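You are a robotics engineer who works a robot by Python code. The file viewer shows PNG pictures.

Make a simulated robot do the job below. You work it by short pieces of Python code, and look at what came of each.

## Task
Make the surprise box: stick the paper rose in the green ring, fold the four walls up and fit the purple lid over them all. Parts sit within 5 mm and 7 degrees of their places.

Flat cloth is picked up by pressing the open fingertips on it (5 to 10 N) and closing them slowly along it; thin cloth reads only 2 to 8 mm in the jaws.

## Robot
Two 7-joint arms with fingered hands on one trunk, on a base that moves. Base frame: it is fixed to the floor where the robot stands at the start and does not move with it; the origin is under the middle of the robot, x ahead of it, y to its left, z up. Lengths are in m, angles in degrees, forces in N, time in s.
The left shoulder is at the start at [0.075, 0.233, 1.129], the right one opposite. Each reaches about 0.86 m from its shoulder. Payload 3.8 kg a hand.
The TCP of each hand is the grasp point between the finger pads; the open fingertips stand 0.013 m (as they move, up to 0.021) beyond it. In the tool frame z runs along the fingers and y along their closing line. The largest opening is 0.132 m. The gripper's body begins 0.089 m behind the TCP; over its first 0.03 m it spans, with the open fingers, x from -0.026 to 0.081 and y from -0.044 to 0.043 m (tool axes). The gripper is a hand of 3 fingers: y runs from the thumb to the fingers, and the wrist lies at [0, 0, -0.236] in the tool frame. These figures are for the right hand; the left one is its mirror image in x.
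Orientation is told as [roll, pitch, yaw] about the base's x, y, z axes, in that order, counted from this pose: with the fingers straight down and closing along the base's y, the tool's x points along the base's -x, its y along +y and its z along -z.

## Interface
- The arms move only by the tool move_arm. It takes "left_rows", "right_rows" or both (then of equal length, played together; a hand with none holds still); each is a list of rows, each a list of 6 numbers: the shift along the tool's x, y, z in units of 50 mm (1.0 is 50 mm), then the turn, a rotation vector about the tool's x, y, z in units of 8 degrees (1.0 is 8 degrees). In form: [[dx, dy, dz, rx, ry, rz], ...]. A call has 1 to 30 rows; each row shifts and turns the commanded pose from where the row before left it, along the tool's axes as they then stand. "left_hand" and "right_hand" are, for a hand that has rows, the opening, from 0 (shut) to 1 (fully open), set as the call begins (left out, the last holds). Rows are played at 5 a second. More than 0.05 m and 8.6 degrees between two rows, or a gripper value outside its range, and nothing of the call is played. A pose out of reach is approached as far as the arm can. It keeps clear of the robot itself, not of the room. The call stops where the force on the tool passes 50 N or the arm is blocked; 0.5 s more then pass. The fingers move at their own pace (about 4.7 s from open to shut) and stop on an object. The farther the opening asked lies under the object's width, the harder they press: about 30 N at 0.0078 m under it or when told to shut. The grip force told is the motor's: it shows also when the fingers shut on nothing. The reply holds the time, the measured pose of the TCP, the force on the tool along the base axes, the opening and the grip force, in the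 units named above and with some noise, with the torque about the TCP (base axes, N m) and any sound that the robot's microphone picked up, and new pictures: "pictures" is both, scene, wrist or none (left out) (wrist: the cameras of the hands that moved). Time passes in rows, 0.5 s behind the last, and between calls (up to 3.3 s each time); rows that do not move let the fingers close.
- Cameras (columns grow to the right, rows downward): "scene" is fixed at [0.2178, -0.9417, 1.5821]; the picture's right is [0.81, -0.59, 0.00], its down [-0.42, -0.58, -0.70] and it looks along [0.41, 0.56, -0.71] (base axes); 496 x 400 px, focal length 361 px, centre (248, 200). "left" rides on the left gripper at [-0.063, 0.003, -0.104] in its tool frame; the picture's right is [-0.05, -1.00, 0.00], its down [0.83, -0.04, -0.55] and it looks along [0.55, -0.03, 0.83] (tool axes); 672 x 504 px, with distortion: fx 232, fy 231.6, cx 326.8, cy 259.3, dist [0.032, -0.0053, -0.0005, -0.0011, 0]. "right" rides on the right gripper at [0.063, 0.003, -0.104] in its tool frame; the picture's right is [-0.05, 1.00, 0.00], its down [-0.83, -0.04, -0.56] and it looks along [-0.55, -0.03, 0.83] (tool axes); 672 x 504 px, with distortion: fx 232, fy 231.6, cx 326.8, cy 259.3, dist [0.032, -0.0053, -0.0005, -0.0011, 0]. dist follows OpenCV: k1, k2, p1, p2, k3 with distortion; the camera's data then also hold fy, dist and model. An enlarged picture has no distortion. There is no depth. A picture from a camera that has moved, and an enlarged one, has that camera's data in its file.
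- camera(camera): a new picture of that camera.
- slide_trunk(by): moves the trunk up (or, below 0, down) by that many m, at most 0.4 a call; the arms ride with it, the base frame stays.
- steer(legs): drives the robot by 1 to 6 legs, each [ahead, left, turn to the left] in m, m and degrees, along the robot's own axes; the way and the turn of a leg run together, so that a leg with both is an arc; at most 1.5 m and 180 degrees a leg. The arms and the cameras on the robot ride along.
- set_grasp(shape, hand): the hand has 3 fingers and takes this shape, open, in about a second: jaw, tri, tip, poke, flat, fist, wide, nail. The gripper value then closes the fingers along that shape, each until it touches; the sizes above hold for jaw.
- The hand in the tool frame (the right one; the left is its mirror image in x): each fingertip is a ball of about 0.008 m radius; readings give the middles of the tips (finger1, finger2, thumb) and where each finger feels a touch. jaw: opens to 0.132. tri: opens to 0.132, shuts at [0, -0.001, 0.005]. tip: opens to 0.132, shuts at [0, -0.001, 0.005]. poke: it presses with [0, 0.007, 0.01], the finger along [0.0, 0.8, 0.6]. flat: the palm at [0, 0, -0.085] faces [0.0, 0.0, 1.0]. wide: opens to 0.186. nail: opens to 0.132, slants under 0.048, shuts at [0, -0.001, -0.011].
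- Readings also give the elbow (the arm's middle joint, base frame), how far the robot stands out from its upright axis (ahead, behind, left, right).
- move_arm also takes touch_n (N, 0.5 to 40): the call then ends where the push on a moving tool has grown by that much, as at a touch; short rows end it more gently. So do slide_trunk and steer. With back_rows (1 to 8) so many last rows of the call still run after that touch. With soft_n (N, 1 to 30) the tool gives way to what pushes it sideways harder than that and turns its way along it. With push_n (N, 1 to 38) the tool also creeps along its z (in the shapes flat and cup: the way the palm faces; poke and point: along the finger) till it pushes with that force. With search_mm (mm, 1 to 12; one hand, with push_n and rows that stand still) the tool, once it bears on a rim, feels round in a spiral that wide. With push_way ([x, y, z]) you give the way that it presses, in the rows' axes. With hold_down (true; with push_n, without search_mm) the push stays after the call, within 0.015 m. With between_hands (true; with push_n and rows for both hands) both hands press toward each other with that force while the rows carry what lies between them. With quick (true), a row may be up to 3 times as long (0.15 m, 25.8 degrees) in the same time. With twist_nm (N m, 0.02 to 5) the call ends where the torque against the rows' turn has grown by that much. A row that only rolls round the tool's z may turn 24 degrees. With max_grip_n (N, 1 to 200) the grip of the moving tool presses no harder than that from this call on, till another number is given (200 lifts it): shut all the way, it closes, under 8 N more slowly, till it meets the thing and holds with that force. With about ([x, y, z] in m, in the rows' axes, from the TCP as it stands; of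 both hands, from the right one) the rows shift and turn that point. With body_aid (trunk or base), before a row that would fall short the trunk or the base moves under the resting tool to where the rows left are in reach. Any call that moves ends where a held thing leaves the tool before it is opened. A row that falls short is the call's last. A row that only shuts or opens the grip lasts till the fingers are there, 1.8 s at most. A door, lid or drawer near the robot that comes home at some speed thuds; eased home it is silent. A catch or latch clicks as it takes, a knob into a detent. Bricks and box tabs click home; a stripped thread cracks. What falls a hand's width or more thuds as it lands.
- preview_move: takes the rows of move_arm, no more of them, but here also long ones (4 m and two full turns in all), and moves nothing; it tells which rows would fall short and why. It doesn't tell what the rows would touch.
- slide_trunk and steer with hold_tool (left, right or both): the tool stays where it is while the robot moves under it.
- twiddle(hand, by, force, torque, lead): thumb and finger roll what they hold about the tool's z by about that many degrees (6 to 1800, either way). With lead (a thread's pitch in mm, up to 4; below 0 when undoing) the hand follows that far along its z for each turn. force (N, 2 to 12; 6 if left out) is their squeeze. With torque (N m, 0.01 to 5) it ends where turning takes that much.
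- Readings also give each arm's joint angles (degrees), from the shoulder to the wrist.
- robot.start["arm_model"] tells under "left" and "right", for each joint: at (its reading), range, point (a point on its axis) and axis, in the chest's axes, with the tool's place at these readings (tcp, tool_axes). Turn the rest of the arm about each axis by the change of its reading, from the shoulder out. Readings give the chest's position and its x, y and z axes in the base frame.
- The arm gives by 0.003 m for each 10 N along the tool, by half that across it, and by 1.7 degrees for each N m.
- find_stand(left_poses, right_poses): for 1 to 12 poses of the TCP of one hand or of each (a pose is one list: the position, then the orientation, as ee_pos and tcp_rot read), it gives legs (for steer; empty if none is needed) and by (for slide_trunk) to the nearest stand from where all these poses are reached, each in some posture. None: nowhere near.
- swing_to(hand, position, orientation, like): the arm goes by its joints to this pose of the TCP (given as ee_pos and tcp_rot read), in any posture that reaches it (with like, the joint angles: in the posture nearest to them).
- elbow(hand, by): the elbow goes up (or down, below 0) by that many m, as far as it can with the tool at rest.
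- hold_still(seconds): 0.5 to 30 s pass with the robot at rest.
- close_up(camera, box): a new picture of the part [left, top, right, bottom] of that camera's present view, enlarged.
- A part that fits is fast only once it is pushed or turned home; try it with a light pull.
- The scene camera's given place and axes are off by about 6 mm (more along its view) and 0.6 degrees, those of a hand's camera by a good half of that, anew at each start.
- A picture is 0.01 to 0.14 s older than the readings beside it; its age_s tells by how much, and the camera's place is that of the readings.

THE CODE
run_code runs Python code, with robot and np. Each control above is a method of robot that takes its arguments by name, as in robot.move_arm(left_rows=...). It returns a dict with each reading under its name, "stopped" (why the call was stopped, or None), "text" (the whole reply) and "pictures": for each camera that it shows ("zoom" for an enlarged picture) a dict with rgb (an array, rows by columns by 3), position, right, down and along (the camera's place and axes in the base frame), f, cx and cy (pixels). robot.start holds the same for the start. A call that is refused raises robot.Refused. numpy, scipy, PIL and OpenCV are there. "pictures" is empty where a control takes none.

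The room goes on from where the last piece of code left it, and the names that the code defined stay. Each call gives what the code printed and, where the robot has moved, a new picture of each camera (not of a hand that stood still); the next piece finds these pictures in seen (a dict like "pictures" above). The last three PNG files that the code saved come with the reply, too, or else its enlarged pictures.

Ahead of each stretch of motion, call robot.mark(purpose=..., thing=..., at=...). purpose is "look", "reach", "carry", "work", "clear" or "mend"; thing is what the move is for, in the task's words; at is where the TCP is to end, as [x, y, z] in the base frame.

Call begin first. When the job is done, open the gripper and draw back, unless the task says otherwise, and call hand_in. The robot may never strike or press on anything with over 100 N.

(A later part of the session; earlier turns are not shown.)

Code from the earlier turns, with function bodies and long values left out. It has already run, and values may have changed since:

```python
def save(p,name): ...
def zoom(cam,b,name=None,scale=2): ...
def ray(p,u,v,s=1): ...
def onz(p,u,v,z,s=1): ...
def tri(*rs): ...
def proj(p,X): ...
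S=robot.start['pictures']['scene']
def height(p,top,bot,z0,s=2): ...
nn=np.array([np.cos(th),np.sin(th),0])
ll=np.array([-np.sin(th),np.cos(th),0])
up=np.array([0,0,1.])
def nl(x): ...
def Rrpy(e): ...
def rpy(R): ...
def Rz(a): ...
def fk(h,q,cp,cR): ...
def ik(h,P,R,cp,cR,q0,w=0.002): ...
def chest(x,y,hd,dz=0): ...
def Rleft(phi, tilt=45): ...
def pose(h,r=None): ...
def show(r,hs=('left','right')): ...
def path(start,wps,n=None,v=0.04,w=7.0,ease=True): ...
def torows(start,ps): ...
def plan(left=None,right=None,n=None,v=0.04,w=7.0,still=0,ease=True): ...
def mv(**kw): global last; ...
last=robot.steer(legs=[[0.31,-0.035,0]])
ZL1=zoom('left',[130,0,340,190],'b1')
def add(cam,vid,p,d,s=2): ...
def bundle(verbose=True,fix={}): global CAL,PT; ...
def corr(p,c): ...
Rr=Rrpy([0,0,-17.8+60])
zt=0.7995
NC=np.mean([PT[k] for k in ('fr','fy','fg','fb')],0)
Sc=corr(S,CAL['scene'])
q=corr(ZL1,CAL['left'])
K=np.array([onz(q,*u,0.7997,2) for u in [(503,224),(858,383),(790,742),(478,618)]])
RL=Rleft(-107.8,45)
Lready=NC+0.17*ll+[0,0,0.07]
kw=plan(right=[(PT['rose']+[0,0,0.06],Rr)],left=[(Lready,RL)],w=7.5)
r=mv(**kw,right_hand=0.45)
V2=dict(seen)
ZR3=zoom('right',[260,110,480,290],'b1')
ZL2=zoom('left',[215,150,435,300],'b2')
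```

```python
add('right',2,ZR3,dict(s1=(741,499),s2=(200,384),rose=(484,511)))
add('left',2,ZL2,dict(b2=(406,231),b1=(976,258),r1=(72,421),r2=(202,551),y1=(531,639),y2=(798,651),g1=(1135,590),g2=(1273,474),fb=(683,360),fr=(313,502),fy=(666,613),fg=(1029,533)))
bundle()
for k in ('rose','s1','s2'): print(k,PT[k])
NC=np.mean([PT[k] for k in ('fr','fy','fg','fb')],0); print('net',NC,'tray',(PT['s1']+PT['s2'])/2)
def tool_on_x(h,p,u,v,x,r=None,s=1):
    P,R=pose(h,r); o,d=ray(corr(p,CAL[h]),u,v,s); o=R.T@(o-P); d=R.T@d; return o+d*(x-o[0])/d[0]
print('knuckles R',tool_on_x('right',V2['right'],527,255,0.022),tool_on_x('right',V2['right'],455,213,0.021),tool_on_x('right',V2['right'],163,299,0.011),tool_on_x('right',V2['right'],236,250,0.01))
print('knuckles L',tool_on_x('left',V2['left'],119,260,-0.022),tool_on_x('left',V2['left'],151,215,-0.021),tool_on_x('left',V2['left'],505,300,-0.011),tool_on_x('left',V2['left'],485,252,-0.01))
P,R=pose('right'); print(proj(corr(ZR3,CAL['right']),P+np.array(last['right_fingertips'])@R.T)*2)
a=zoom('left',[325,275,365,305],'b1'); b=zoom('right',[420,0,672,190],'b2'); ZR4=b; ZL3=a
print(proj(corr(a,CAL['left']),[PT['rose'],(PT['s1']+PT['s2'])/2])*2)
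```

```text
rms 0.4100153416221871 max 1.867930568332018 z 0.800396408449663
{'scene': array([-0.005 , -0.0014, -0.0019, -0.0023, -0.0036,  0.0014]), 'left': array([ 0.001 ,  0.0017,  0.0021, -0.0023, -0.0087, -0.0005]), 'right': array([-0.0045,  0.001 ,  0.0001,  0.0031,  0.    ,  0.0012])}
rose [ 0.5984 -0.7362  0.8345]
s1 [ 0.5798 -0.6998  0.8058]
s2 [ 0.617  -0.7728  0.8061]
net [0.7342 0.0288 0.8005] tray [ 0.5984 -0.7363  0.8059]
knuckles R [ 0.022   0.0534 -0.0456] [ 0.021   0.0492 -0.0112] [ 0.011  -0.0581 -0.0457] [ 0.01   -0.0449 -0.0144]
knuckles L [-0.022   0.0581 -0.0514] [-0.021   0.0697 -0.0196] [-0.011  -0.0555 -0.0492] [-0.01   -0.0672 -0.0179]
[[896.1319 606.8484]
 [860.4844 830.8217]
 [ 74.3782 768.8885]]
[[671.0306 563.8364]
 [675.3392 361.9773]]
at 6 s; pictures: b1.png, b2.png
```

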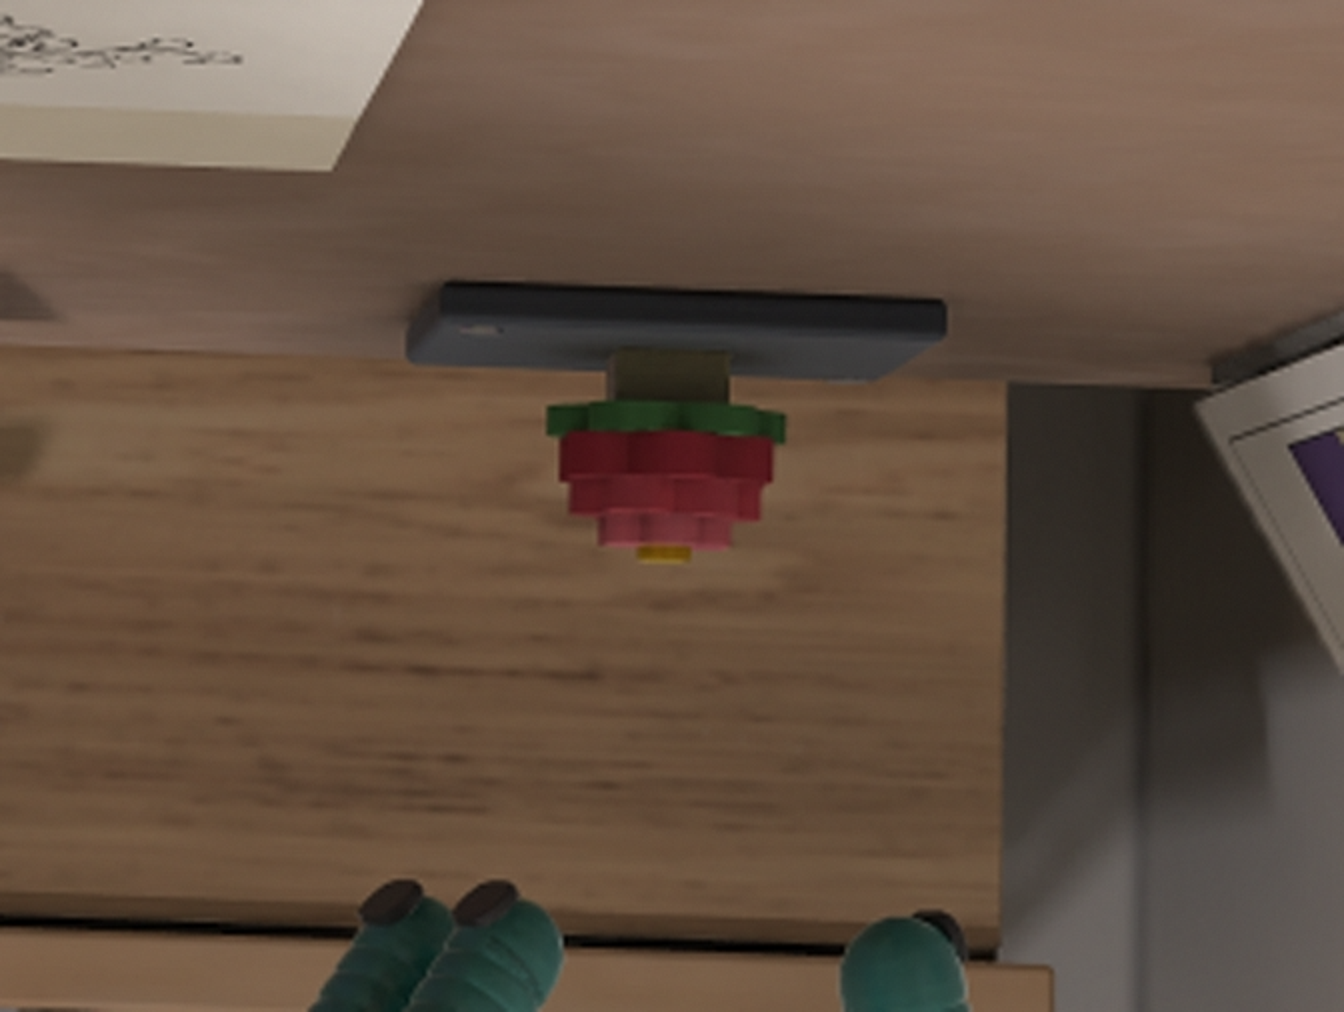

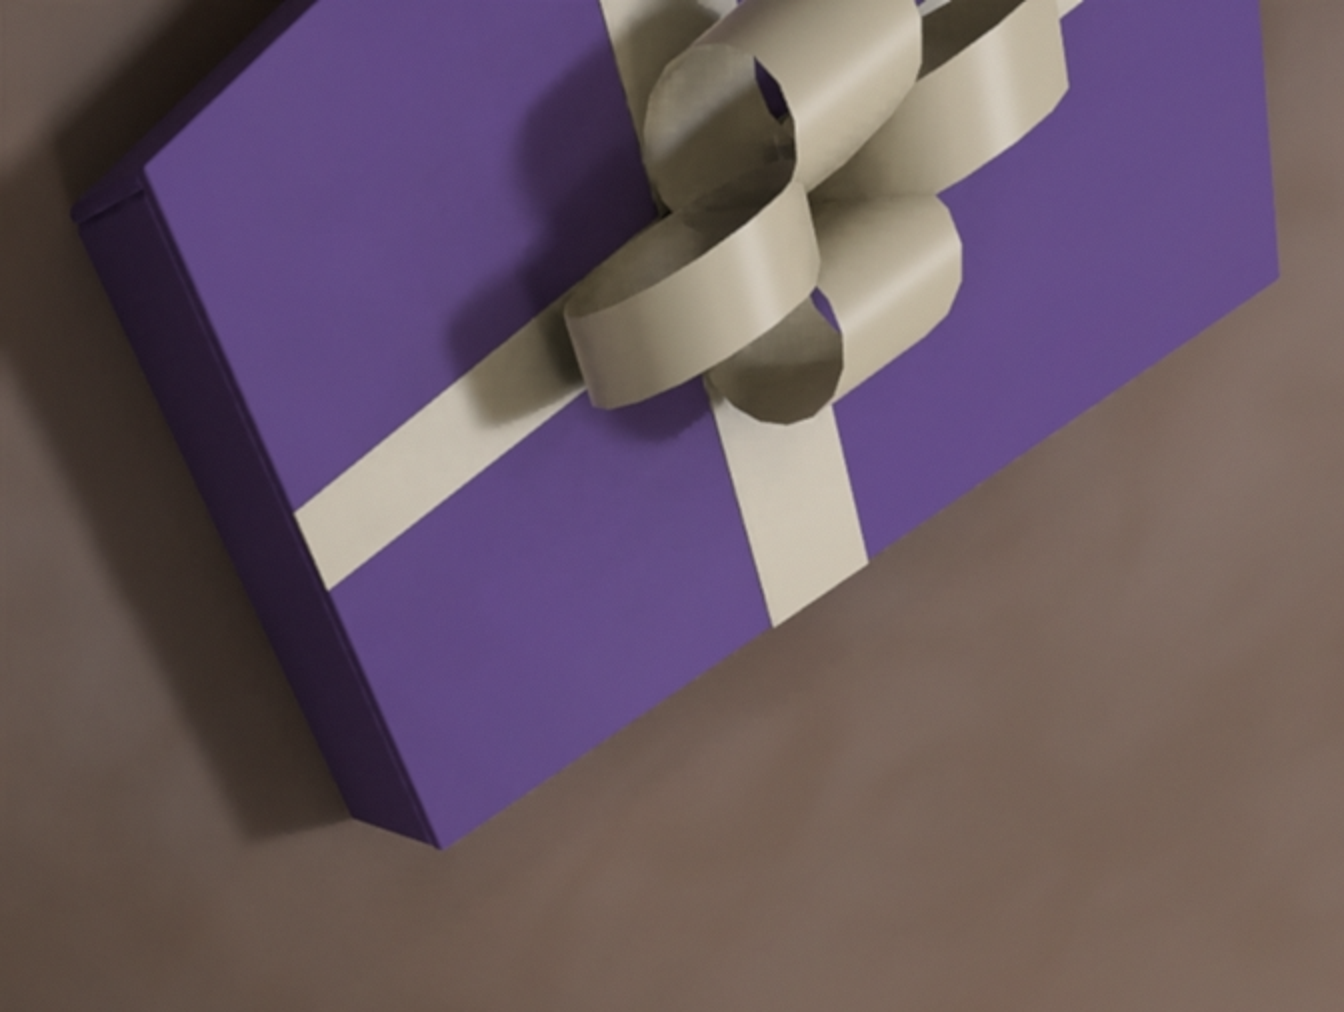

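```python
add('right',2,ZR4,dict(l2=(145,167),l3=(441,850),l0=(1279,277)))
add('left',2,ZL3,dict(rose=(664,562),cd=(333,171)))
bundle(); print(PT['rose'])
G=np.r_[PT['rose'][:2],0.8255]-0.0012*Rr[:,1]
robot.mark(purpose='reach',thing='paper rose',at=G.tolist())
r=mv(**plan(right=[(G,Rr)],n=5),right_hand=0.36)
r=mv(right_rows=[[0]*6]*3,right_hand=0,max_grip_n=10); print(r['text'])
```

```text
rms 0.4216246203195062 max 1.9065449089316646 z 0.8004955989011082
{'scene': array([-0.005 , -0.0006, -0.002 , -0.0015, -0.0036,  0.001 ]), 'left': array([ 0.0009,  0.0015,  0.0015, -0.0032, -0.0085, -0.0008]), 'right': array([-0.0047,  0.0012, -0.0003,  0.0034,  0.0005,  0.0019])}
[ 0.5985 -0.7363  0.8345]
t 7.2 stopped None
  right [0.5995, -0.7384, 0.8245] [0.2, 0.1, 42.1] F [0.3, 0.5, -0.6] M [0.04, -0.04, -0.01] w 0.0481 g 0.1
  extra {"right joints allow a turn about the tool's z of": [150.0, -190.0]}
t 9.1 stopped None
  right [0.5995, -0.7384, 0.8243] [0.2, 0.1, 42.1] F [0.3, -0.2, 0.3] M [0.04, -0.01, 0.01] w 0.0258 g 6.8
  extra {'left_mean force': [-0.01, 0.09, 0.04], 'right_mean force': [-0.23, 0.27, 0.38], 'right_touch': [[0.0069, 0.0146, 0.0055], [-0.0102, 0.0152, 0.005], [-0.0005, -0.0153, 0.005]], "right joints allow a turn about the tool's z of": [150.0, -190.0]}
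t: 9.1
left_ee_pos: [0.7876, 0.1883, 0.8698]
left_tcp_rot: [-0.2, 44.8, 72.0]
left_wrist_force: [-0.5, 0.1, 0.3]
left_mean force: [-0.01, 0.09, 0.04]
left_moment: [0.0, 0.03, 0.04]
left_width: 0.1322
left_gripper_force: 0.1
left_shape: jaw
left_fingertips: [[-0.012, 0.0743, 0.0051], [0.0122, 0.0737, 0.0045], [-0.0005, -0.0749, 0.0039]]
left_joint angles: [71.5, 75.7, -52.9, 88.7, -50.6, 77.1, 3.3]
left_elbow: [0.5661, 0.4671, 1.0759]
right_ee_pos: [0.5995, -0.7384, 0.8243]
right_tcp_rot: [0.2, 0.1, 42.1]
right_wrist_force: [0.3, -0.2, 0.3]
right_mean force: [-0.23, 0.27, 0.38]
right_moment: [0.04, -0.01, 0.01]
right_width: 0.0258
right_gripper_force: 6.8
right_shape: jaw
right_fingertips: [[0.0118, 0.0191, 0.0049], [-0.0126, 0.0205, 0.0045], [0.0003, -0.021, 0.0034]]
right_touch: [[0.0069, 0.0146, 0.0055], [-0.0102, 0.0152, 0.005], [-0.0005, -0.0153, 0.005]]
right_joint angles: [71.1, 116.8, -94.5, 79.3, -53.6, 56.0, 15.6]
right_elbow: [0.3992, -0.5808, 1.2164]
right joints allow a turn about the tool's z of: [150.0, -190.0]
trunk travel left (down, up): [-0.412, 0.07]
robot x, y, heading: [0.3086, -0.0373, -0.2]
stands out: [0.579, 0.28, 0.568, 0.765]
chest position: [0.3396, -0.0357, 1.1128]
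chest axes: [[0.9263, -0.0016, -0.3768], [0.0017, 1.0, 0.0], [0.3768, -0.0006, 0.9263]]
at 9 s; pictures: scene, right
```

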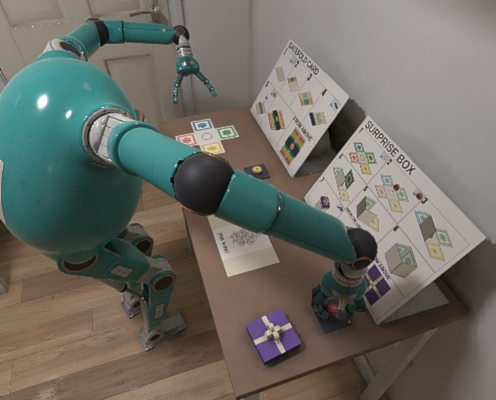

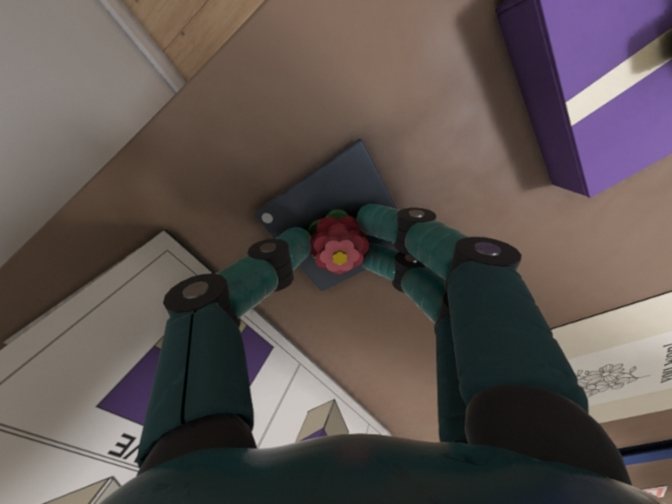

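```python
r3=last
ZR5=zoom('right',[250,170,420,300],'b1'); ZL4=zoom('left',[325,275,365,305],'b2')
Rn=Rrpy([0,0,162.2]); P,R=pose('right')
wp=[(P+[0,0,0.04],R),(0.74*nn-0.40*ll+0.93*up,Rrpy([0,0,62])),(0.69*nn+0.12*ll+0.92*up,Rrpy([0,0,146])),(np.r_[NC[:2],0.85],Rn)]
kw=plan(right=wp,v=0.04); print(len(kw['right_rows']),np.linalg.norm(np.array(kw['right_rows'])[:,:3],axis=1).max()); print(robot.preview_move(**kw)['text'])
```

```text
24 0.9555918121493063
every row is in reach
right fingertips at the last pose, as now bent (base frame): [[0.737, 0.008, 0.845], [0.714, 0.014, 0.845], [0.738, 0.05, 0.846]]
at 9 s; pictures: scene, b1.png, b2.png
```

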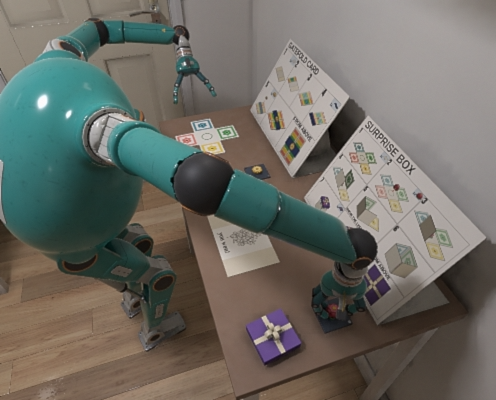

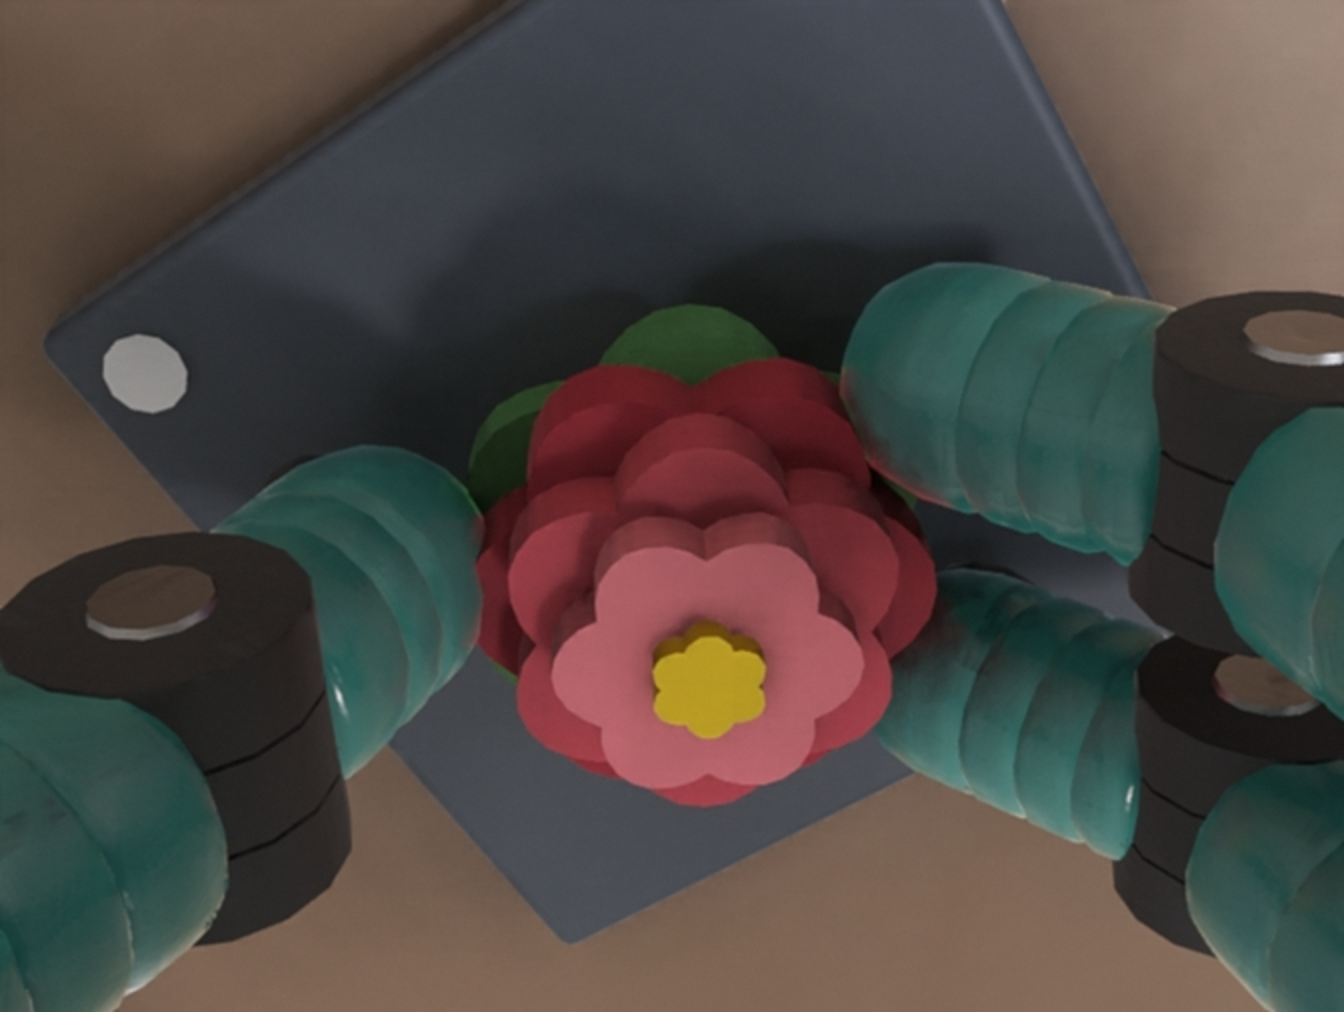

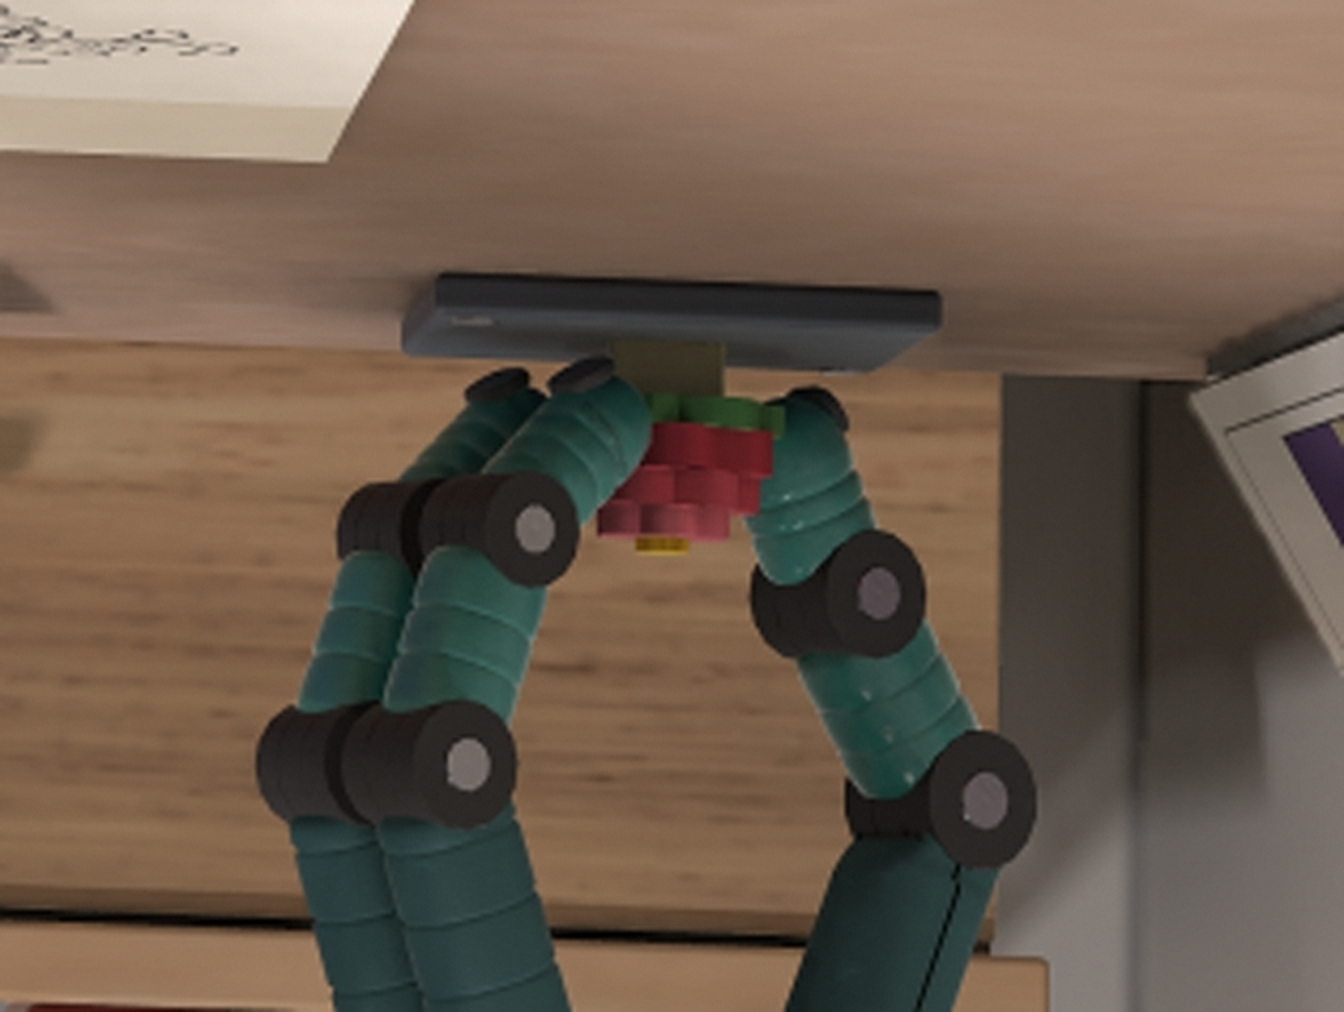

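```python
robot.mark(purpose='carry',thing='paper rose',at=[float(NC[0]),float(NC[1]),0.819])
r=mv(**kw); print(r['right_fingertips'],r['right_joint angles'],r['right_elbow'],r['chest position'])
r4=r
ZR6=zoom('right',[200,80,480,320],'b1'); ZL5=zoom('left',[215,170,435,335],'b2')
```

```text
t 14.4 stopped None
  right [0.7319, 0.028, 0.8487] [0.1, -0.3, 162.1] F [-0.2, 0.3, -0.2] M [0.04, 0.0, 0.01] w 0.0252 g 7.0
  extra {'right_touch': [[0.0074, 0.0155, 0.0053], [-0.0098, 0.0151, 0.005], [-0.0006, -0.0142, 0.0044]], "right joints allow a turn about the tool's z of": [160.0, -190.0]}
[[0.0118, 0.0191, 0.0049], [-0.0126, 0.0205, 0.0045], [0.0003, -0.021, 0.0034]] [103.1, 26.2, -71.7, 95.6, -96.6, 91.6, 18.3] [0.7077, -0.2694, 1.0834] [0.3396, -0.0358, 1.1125]
at 14 s; pictures: scene, right, b1.png, b2.png
```

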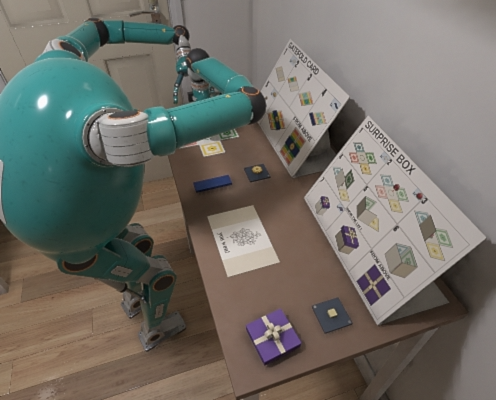

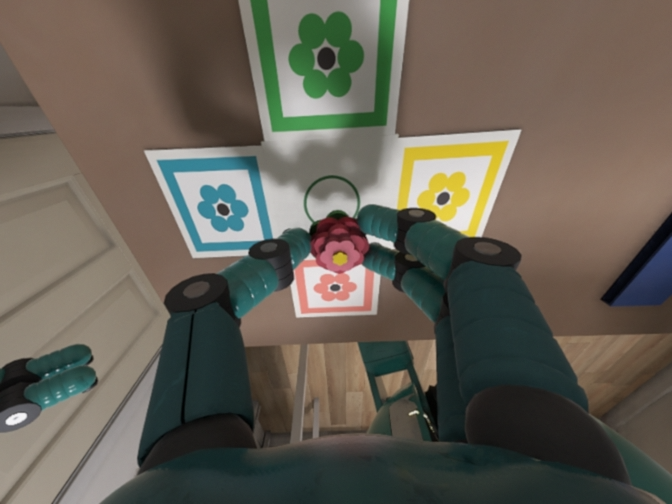

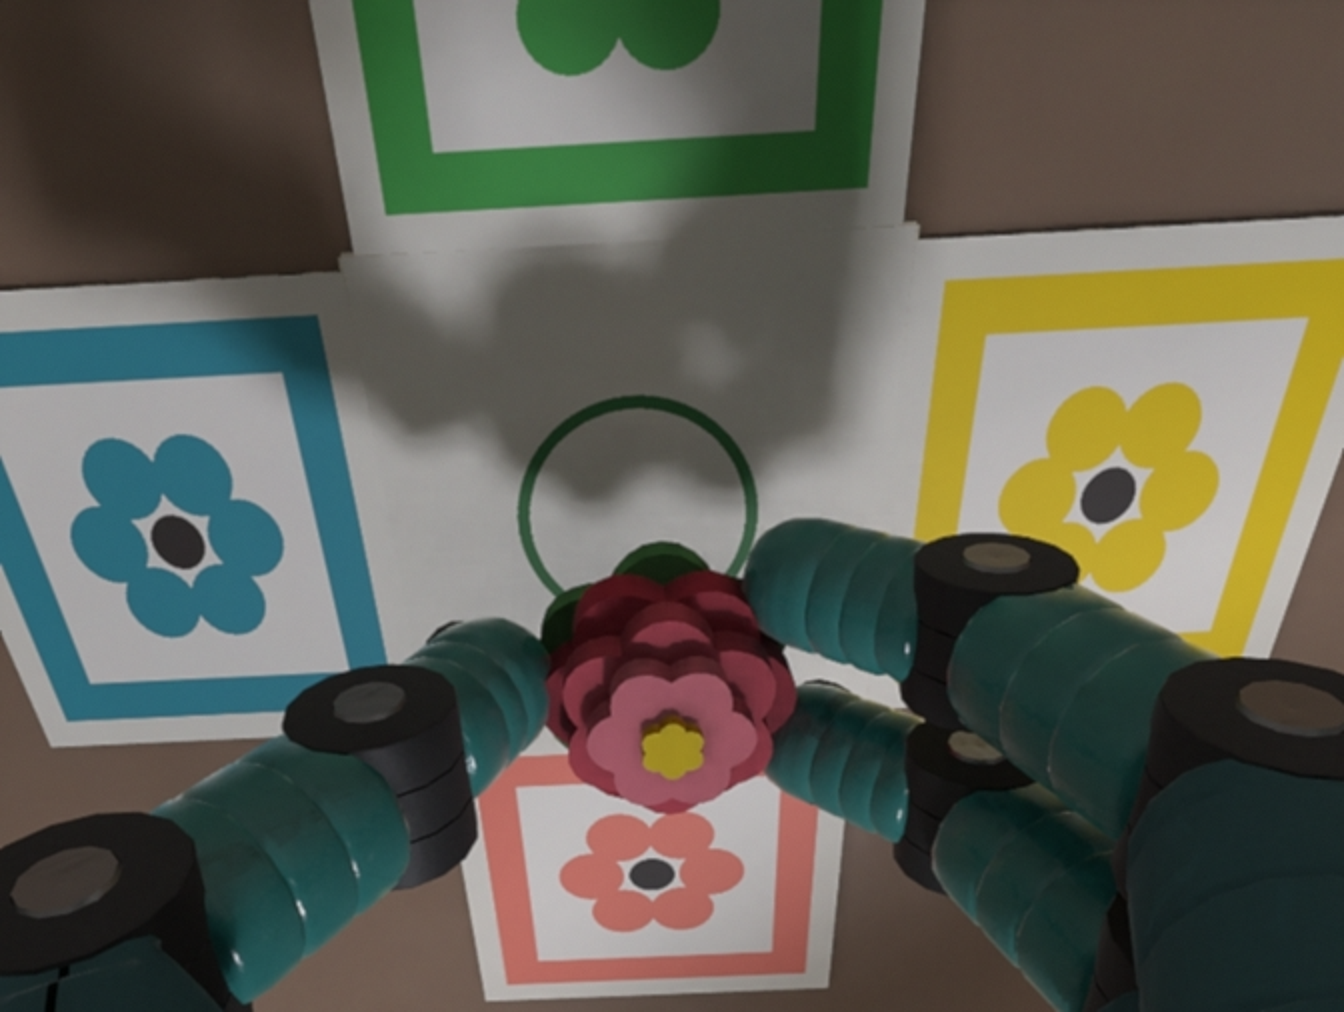

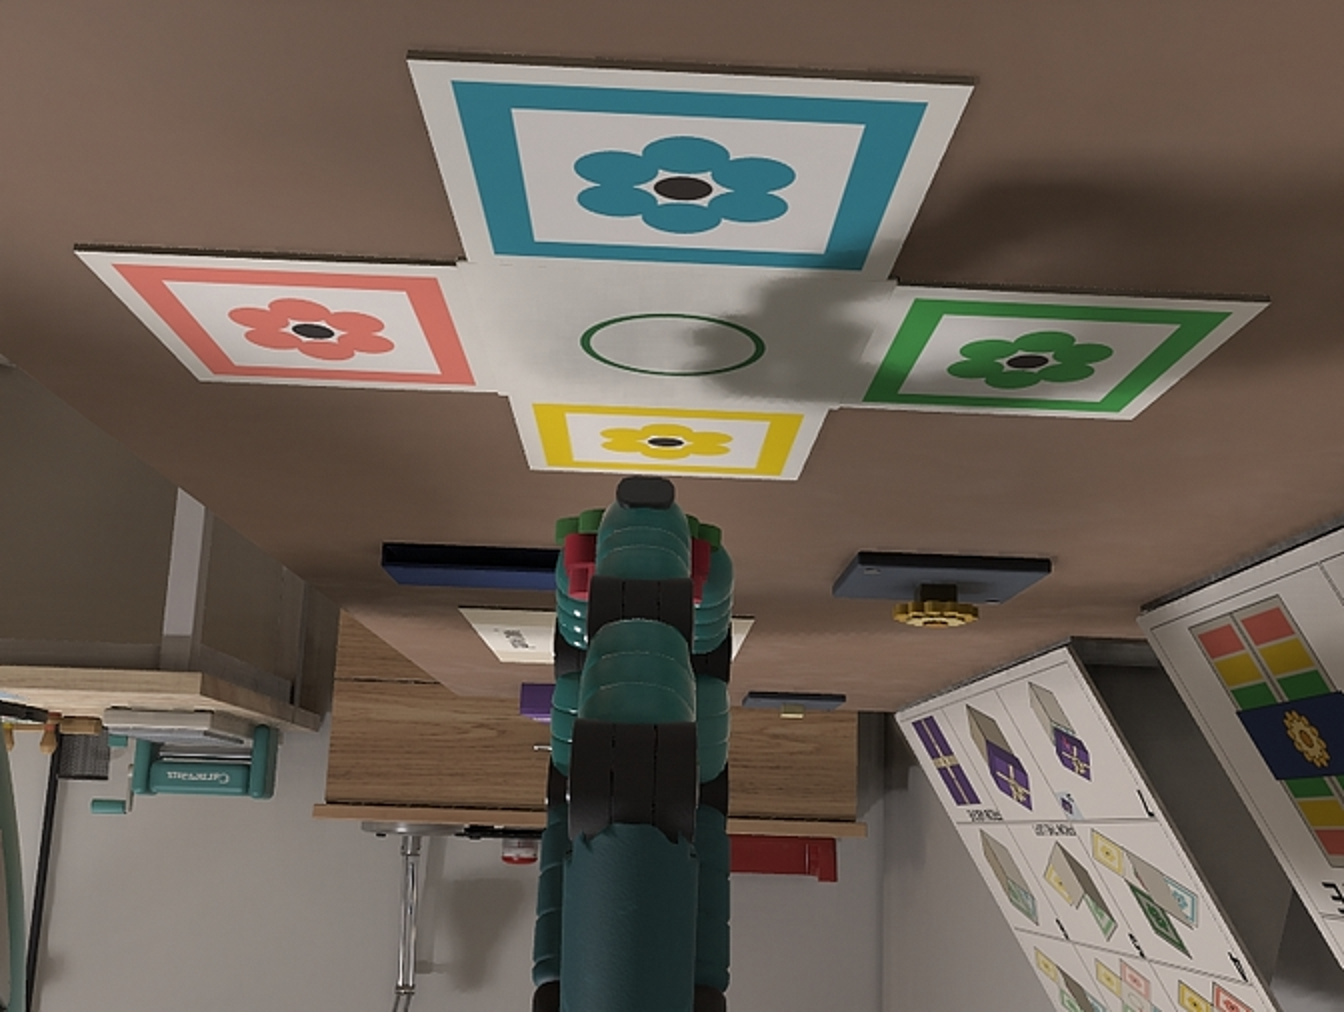

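```python
V4=dict(seen)
add('right',3,ZR5,dict(s2=(145,374)))
add('right',4,ZR6,dict(fb=(178,543),fy=(1108,494),fr=(652,873)))
add('right',4,V4['right'],dict(fg=(326.5,58.5),b1=(144.5,150.5),y2=(521,129)),s=1)
bundle()
NC=np.mean([PT[k] for k in ('fr','fy','fg','fb')],0); print('net',NC,PT['rose'])
q=corr(ZR6,CAL['right']); P,R=pose('right')
ring=(onz(q,178,543,NC[2],2)+onz(q,1108,494,NC[2],2))/2
top=onz(q,672,749,P[2]+PT['rose'][2]-0.8243,2); print('ring',ring,'top',top,'off nl',nl(ring-top),'P',P)
ql=corr(ZL5,CAL['left']); print(proj(ql,[NC,np.r_[top[:2],P[2]-0.009],np.r_[NC[:2],P[2]-0.009]])*2)
print(proj(q,[np.r_[top[:2],P[2]-0.0113]+0.017*nn])*2)
```

```text
rms 0.44580824065510616 max 1.9156356683622455 z 0.8003720219442695
{'scene': array([-0.0043, -0.001 ,  0.0004, -0.0013, -0.0039,  0.002 ]), 'left': array([ 0.0015,  0.0009,  0.0014, -0.003 , -0.0096, -0.0007]), 'right': array([-0.0045,  0.0028,  0.0008,  0.0049,  0.0013,  0.003 ])}
net [0.7354 0.0294 0.8004] [ 0.5991 -0.7351  0.8343]
ring [0.7361 0.0296 0.8004] top [0.7296 0.029  0.8587] off nl [ 0.006   0.0025 -0.0582] P [0.7319 0.028  0.8487]
[[670.2601 348.2341]
 [636.081  533.6005]
 [662.6835 532.5259]]
[[659.7088 539.1286]]
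at 14 s; pictures: none, as the robot has not moved
```

```python
T=P+0.0057*nn+0.0024*ll
r=mv(**plan(right=[(np.r_[T[:2],0.824],Rn)],n=4))
r=mv(right_rows=[[0,0,0.03,0,0,0]]*10,touch_n=1.5); print(r['right_fingertips'])
ZR7=zoom('right',[200,80,480,320],'b1'); ZL6=zoom('left',[280,195,370,265],'b2')
```

```text
t 15.6 stopped None
  right [0.7388, 0.0307, 0.8238] [0.3, 0.3, 162.2] F [-0.2, 0.3, -0.6] M [-0.01, -0.01, -0.02] w 0.0252 g 7.0
  extra {'right_touch': [[0.0067, 0.0151, 0.005], [-0.0107, 0.0149, 0.0055], [-0.0006, -0.0135, 0.0045]], "right joints allow a turn about the tool's z of": [160.0, -190.0]}
t 17.6 stopped stopped in row 8 (right hand): the force on the tool changed by as much as was asked; the commanded pose now lies on the row's line, as far along as the tool got
  right [0.7393, 0.0307, 0.8167] [0.3, 0.3, 162.2] F [0.0, 0.4, -0.7] M [0.01, 0.01, 0.01] w 0.0252 g 7.5
  extra {'right_touch': [[0.0074, 0.015, 0.0051], [-0.0105, 0.014, 0.0068], [-0.0009, -0.0135, 0.0039]], "right joints allow a turn about the tool's z of": [160.0, -190.0], 'stopped in row 8 (right hand)': "the force on the tool changed by as much as was asked; the commanded pose now lies on the row's line, as far along as the tool got"}
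[[0.0118, 0.0191, 0.0049], [-0.0126, 0.0205, 0.0045], [0.0003, -0.021, 0.0034]]
at 18 s; pictures: scene, right, b1.png, b2.png
```

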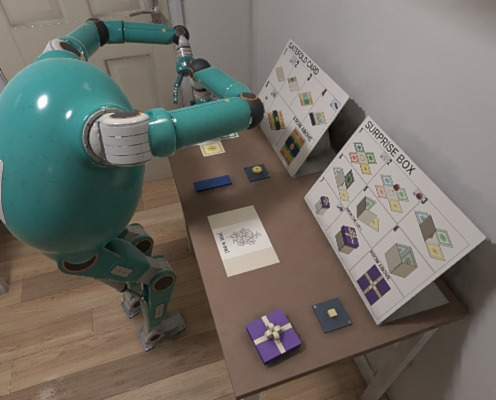

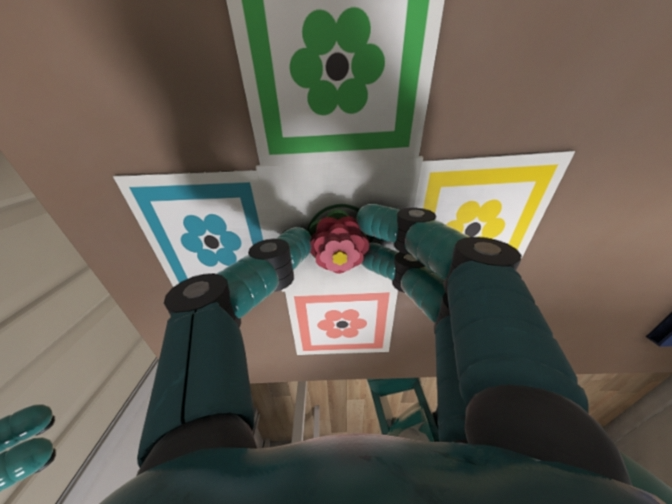

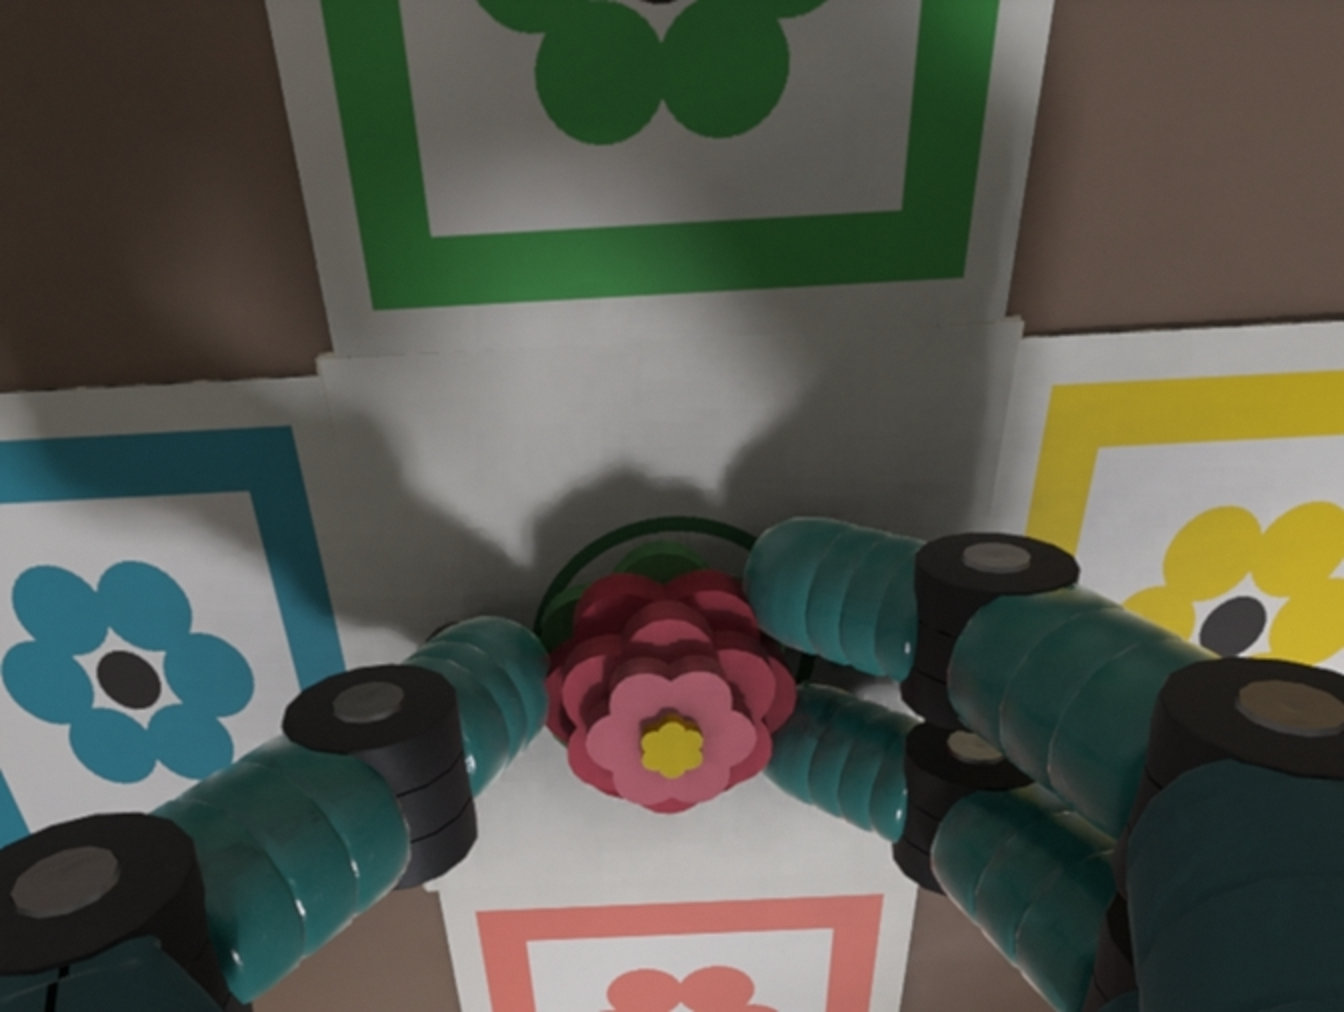

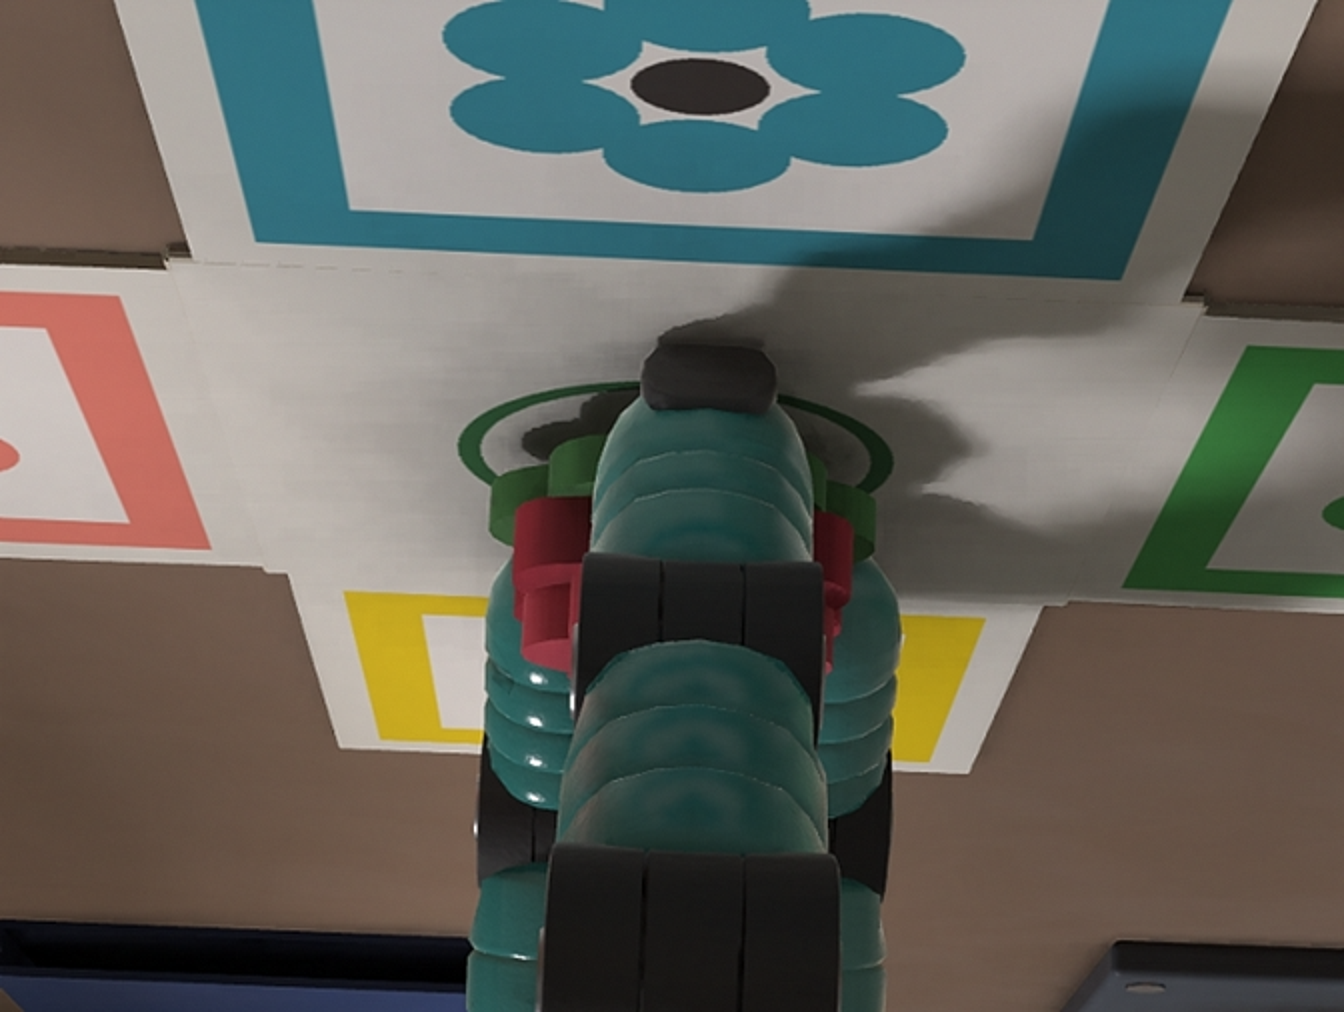

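```python
r=mv(right_rows=[[0,0,-0.005,0,0,0],[0,0,-0.005,0,0,0],[0,0,-0.02,0,0,0]],right_hand=0.24); print(r['right_fingertips'])
ZR7=zoom('right',[200,80,480,320],'b1'); ZL6=zoom('left',[280,195,370,265],'b2')
```

```text
t 19.2 stopped None
  right [0.7376, 0.0316, 0.8186] [0.3, 0.3, 162.2] F [0.7, 0.0, 0.8] M [-0.01, -0.01, 0.0] w 0.0306 g 0.1
  extra {"right joints allow a turn about the tool's z of": [160.0, -190.0]}
[[0.0121, 0.0228, 0.0048], [-0.0125, 0.0243, 0.0052], [0.0003, -0.0252, 0.0038]]
at 19 s; pictures: scene, right, b1.png, b2.png
```

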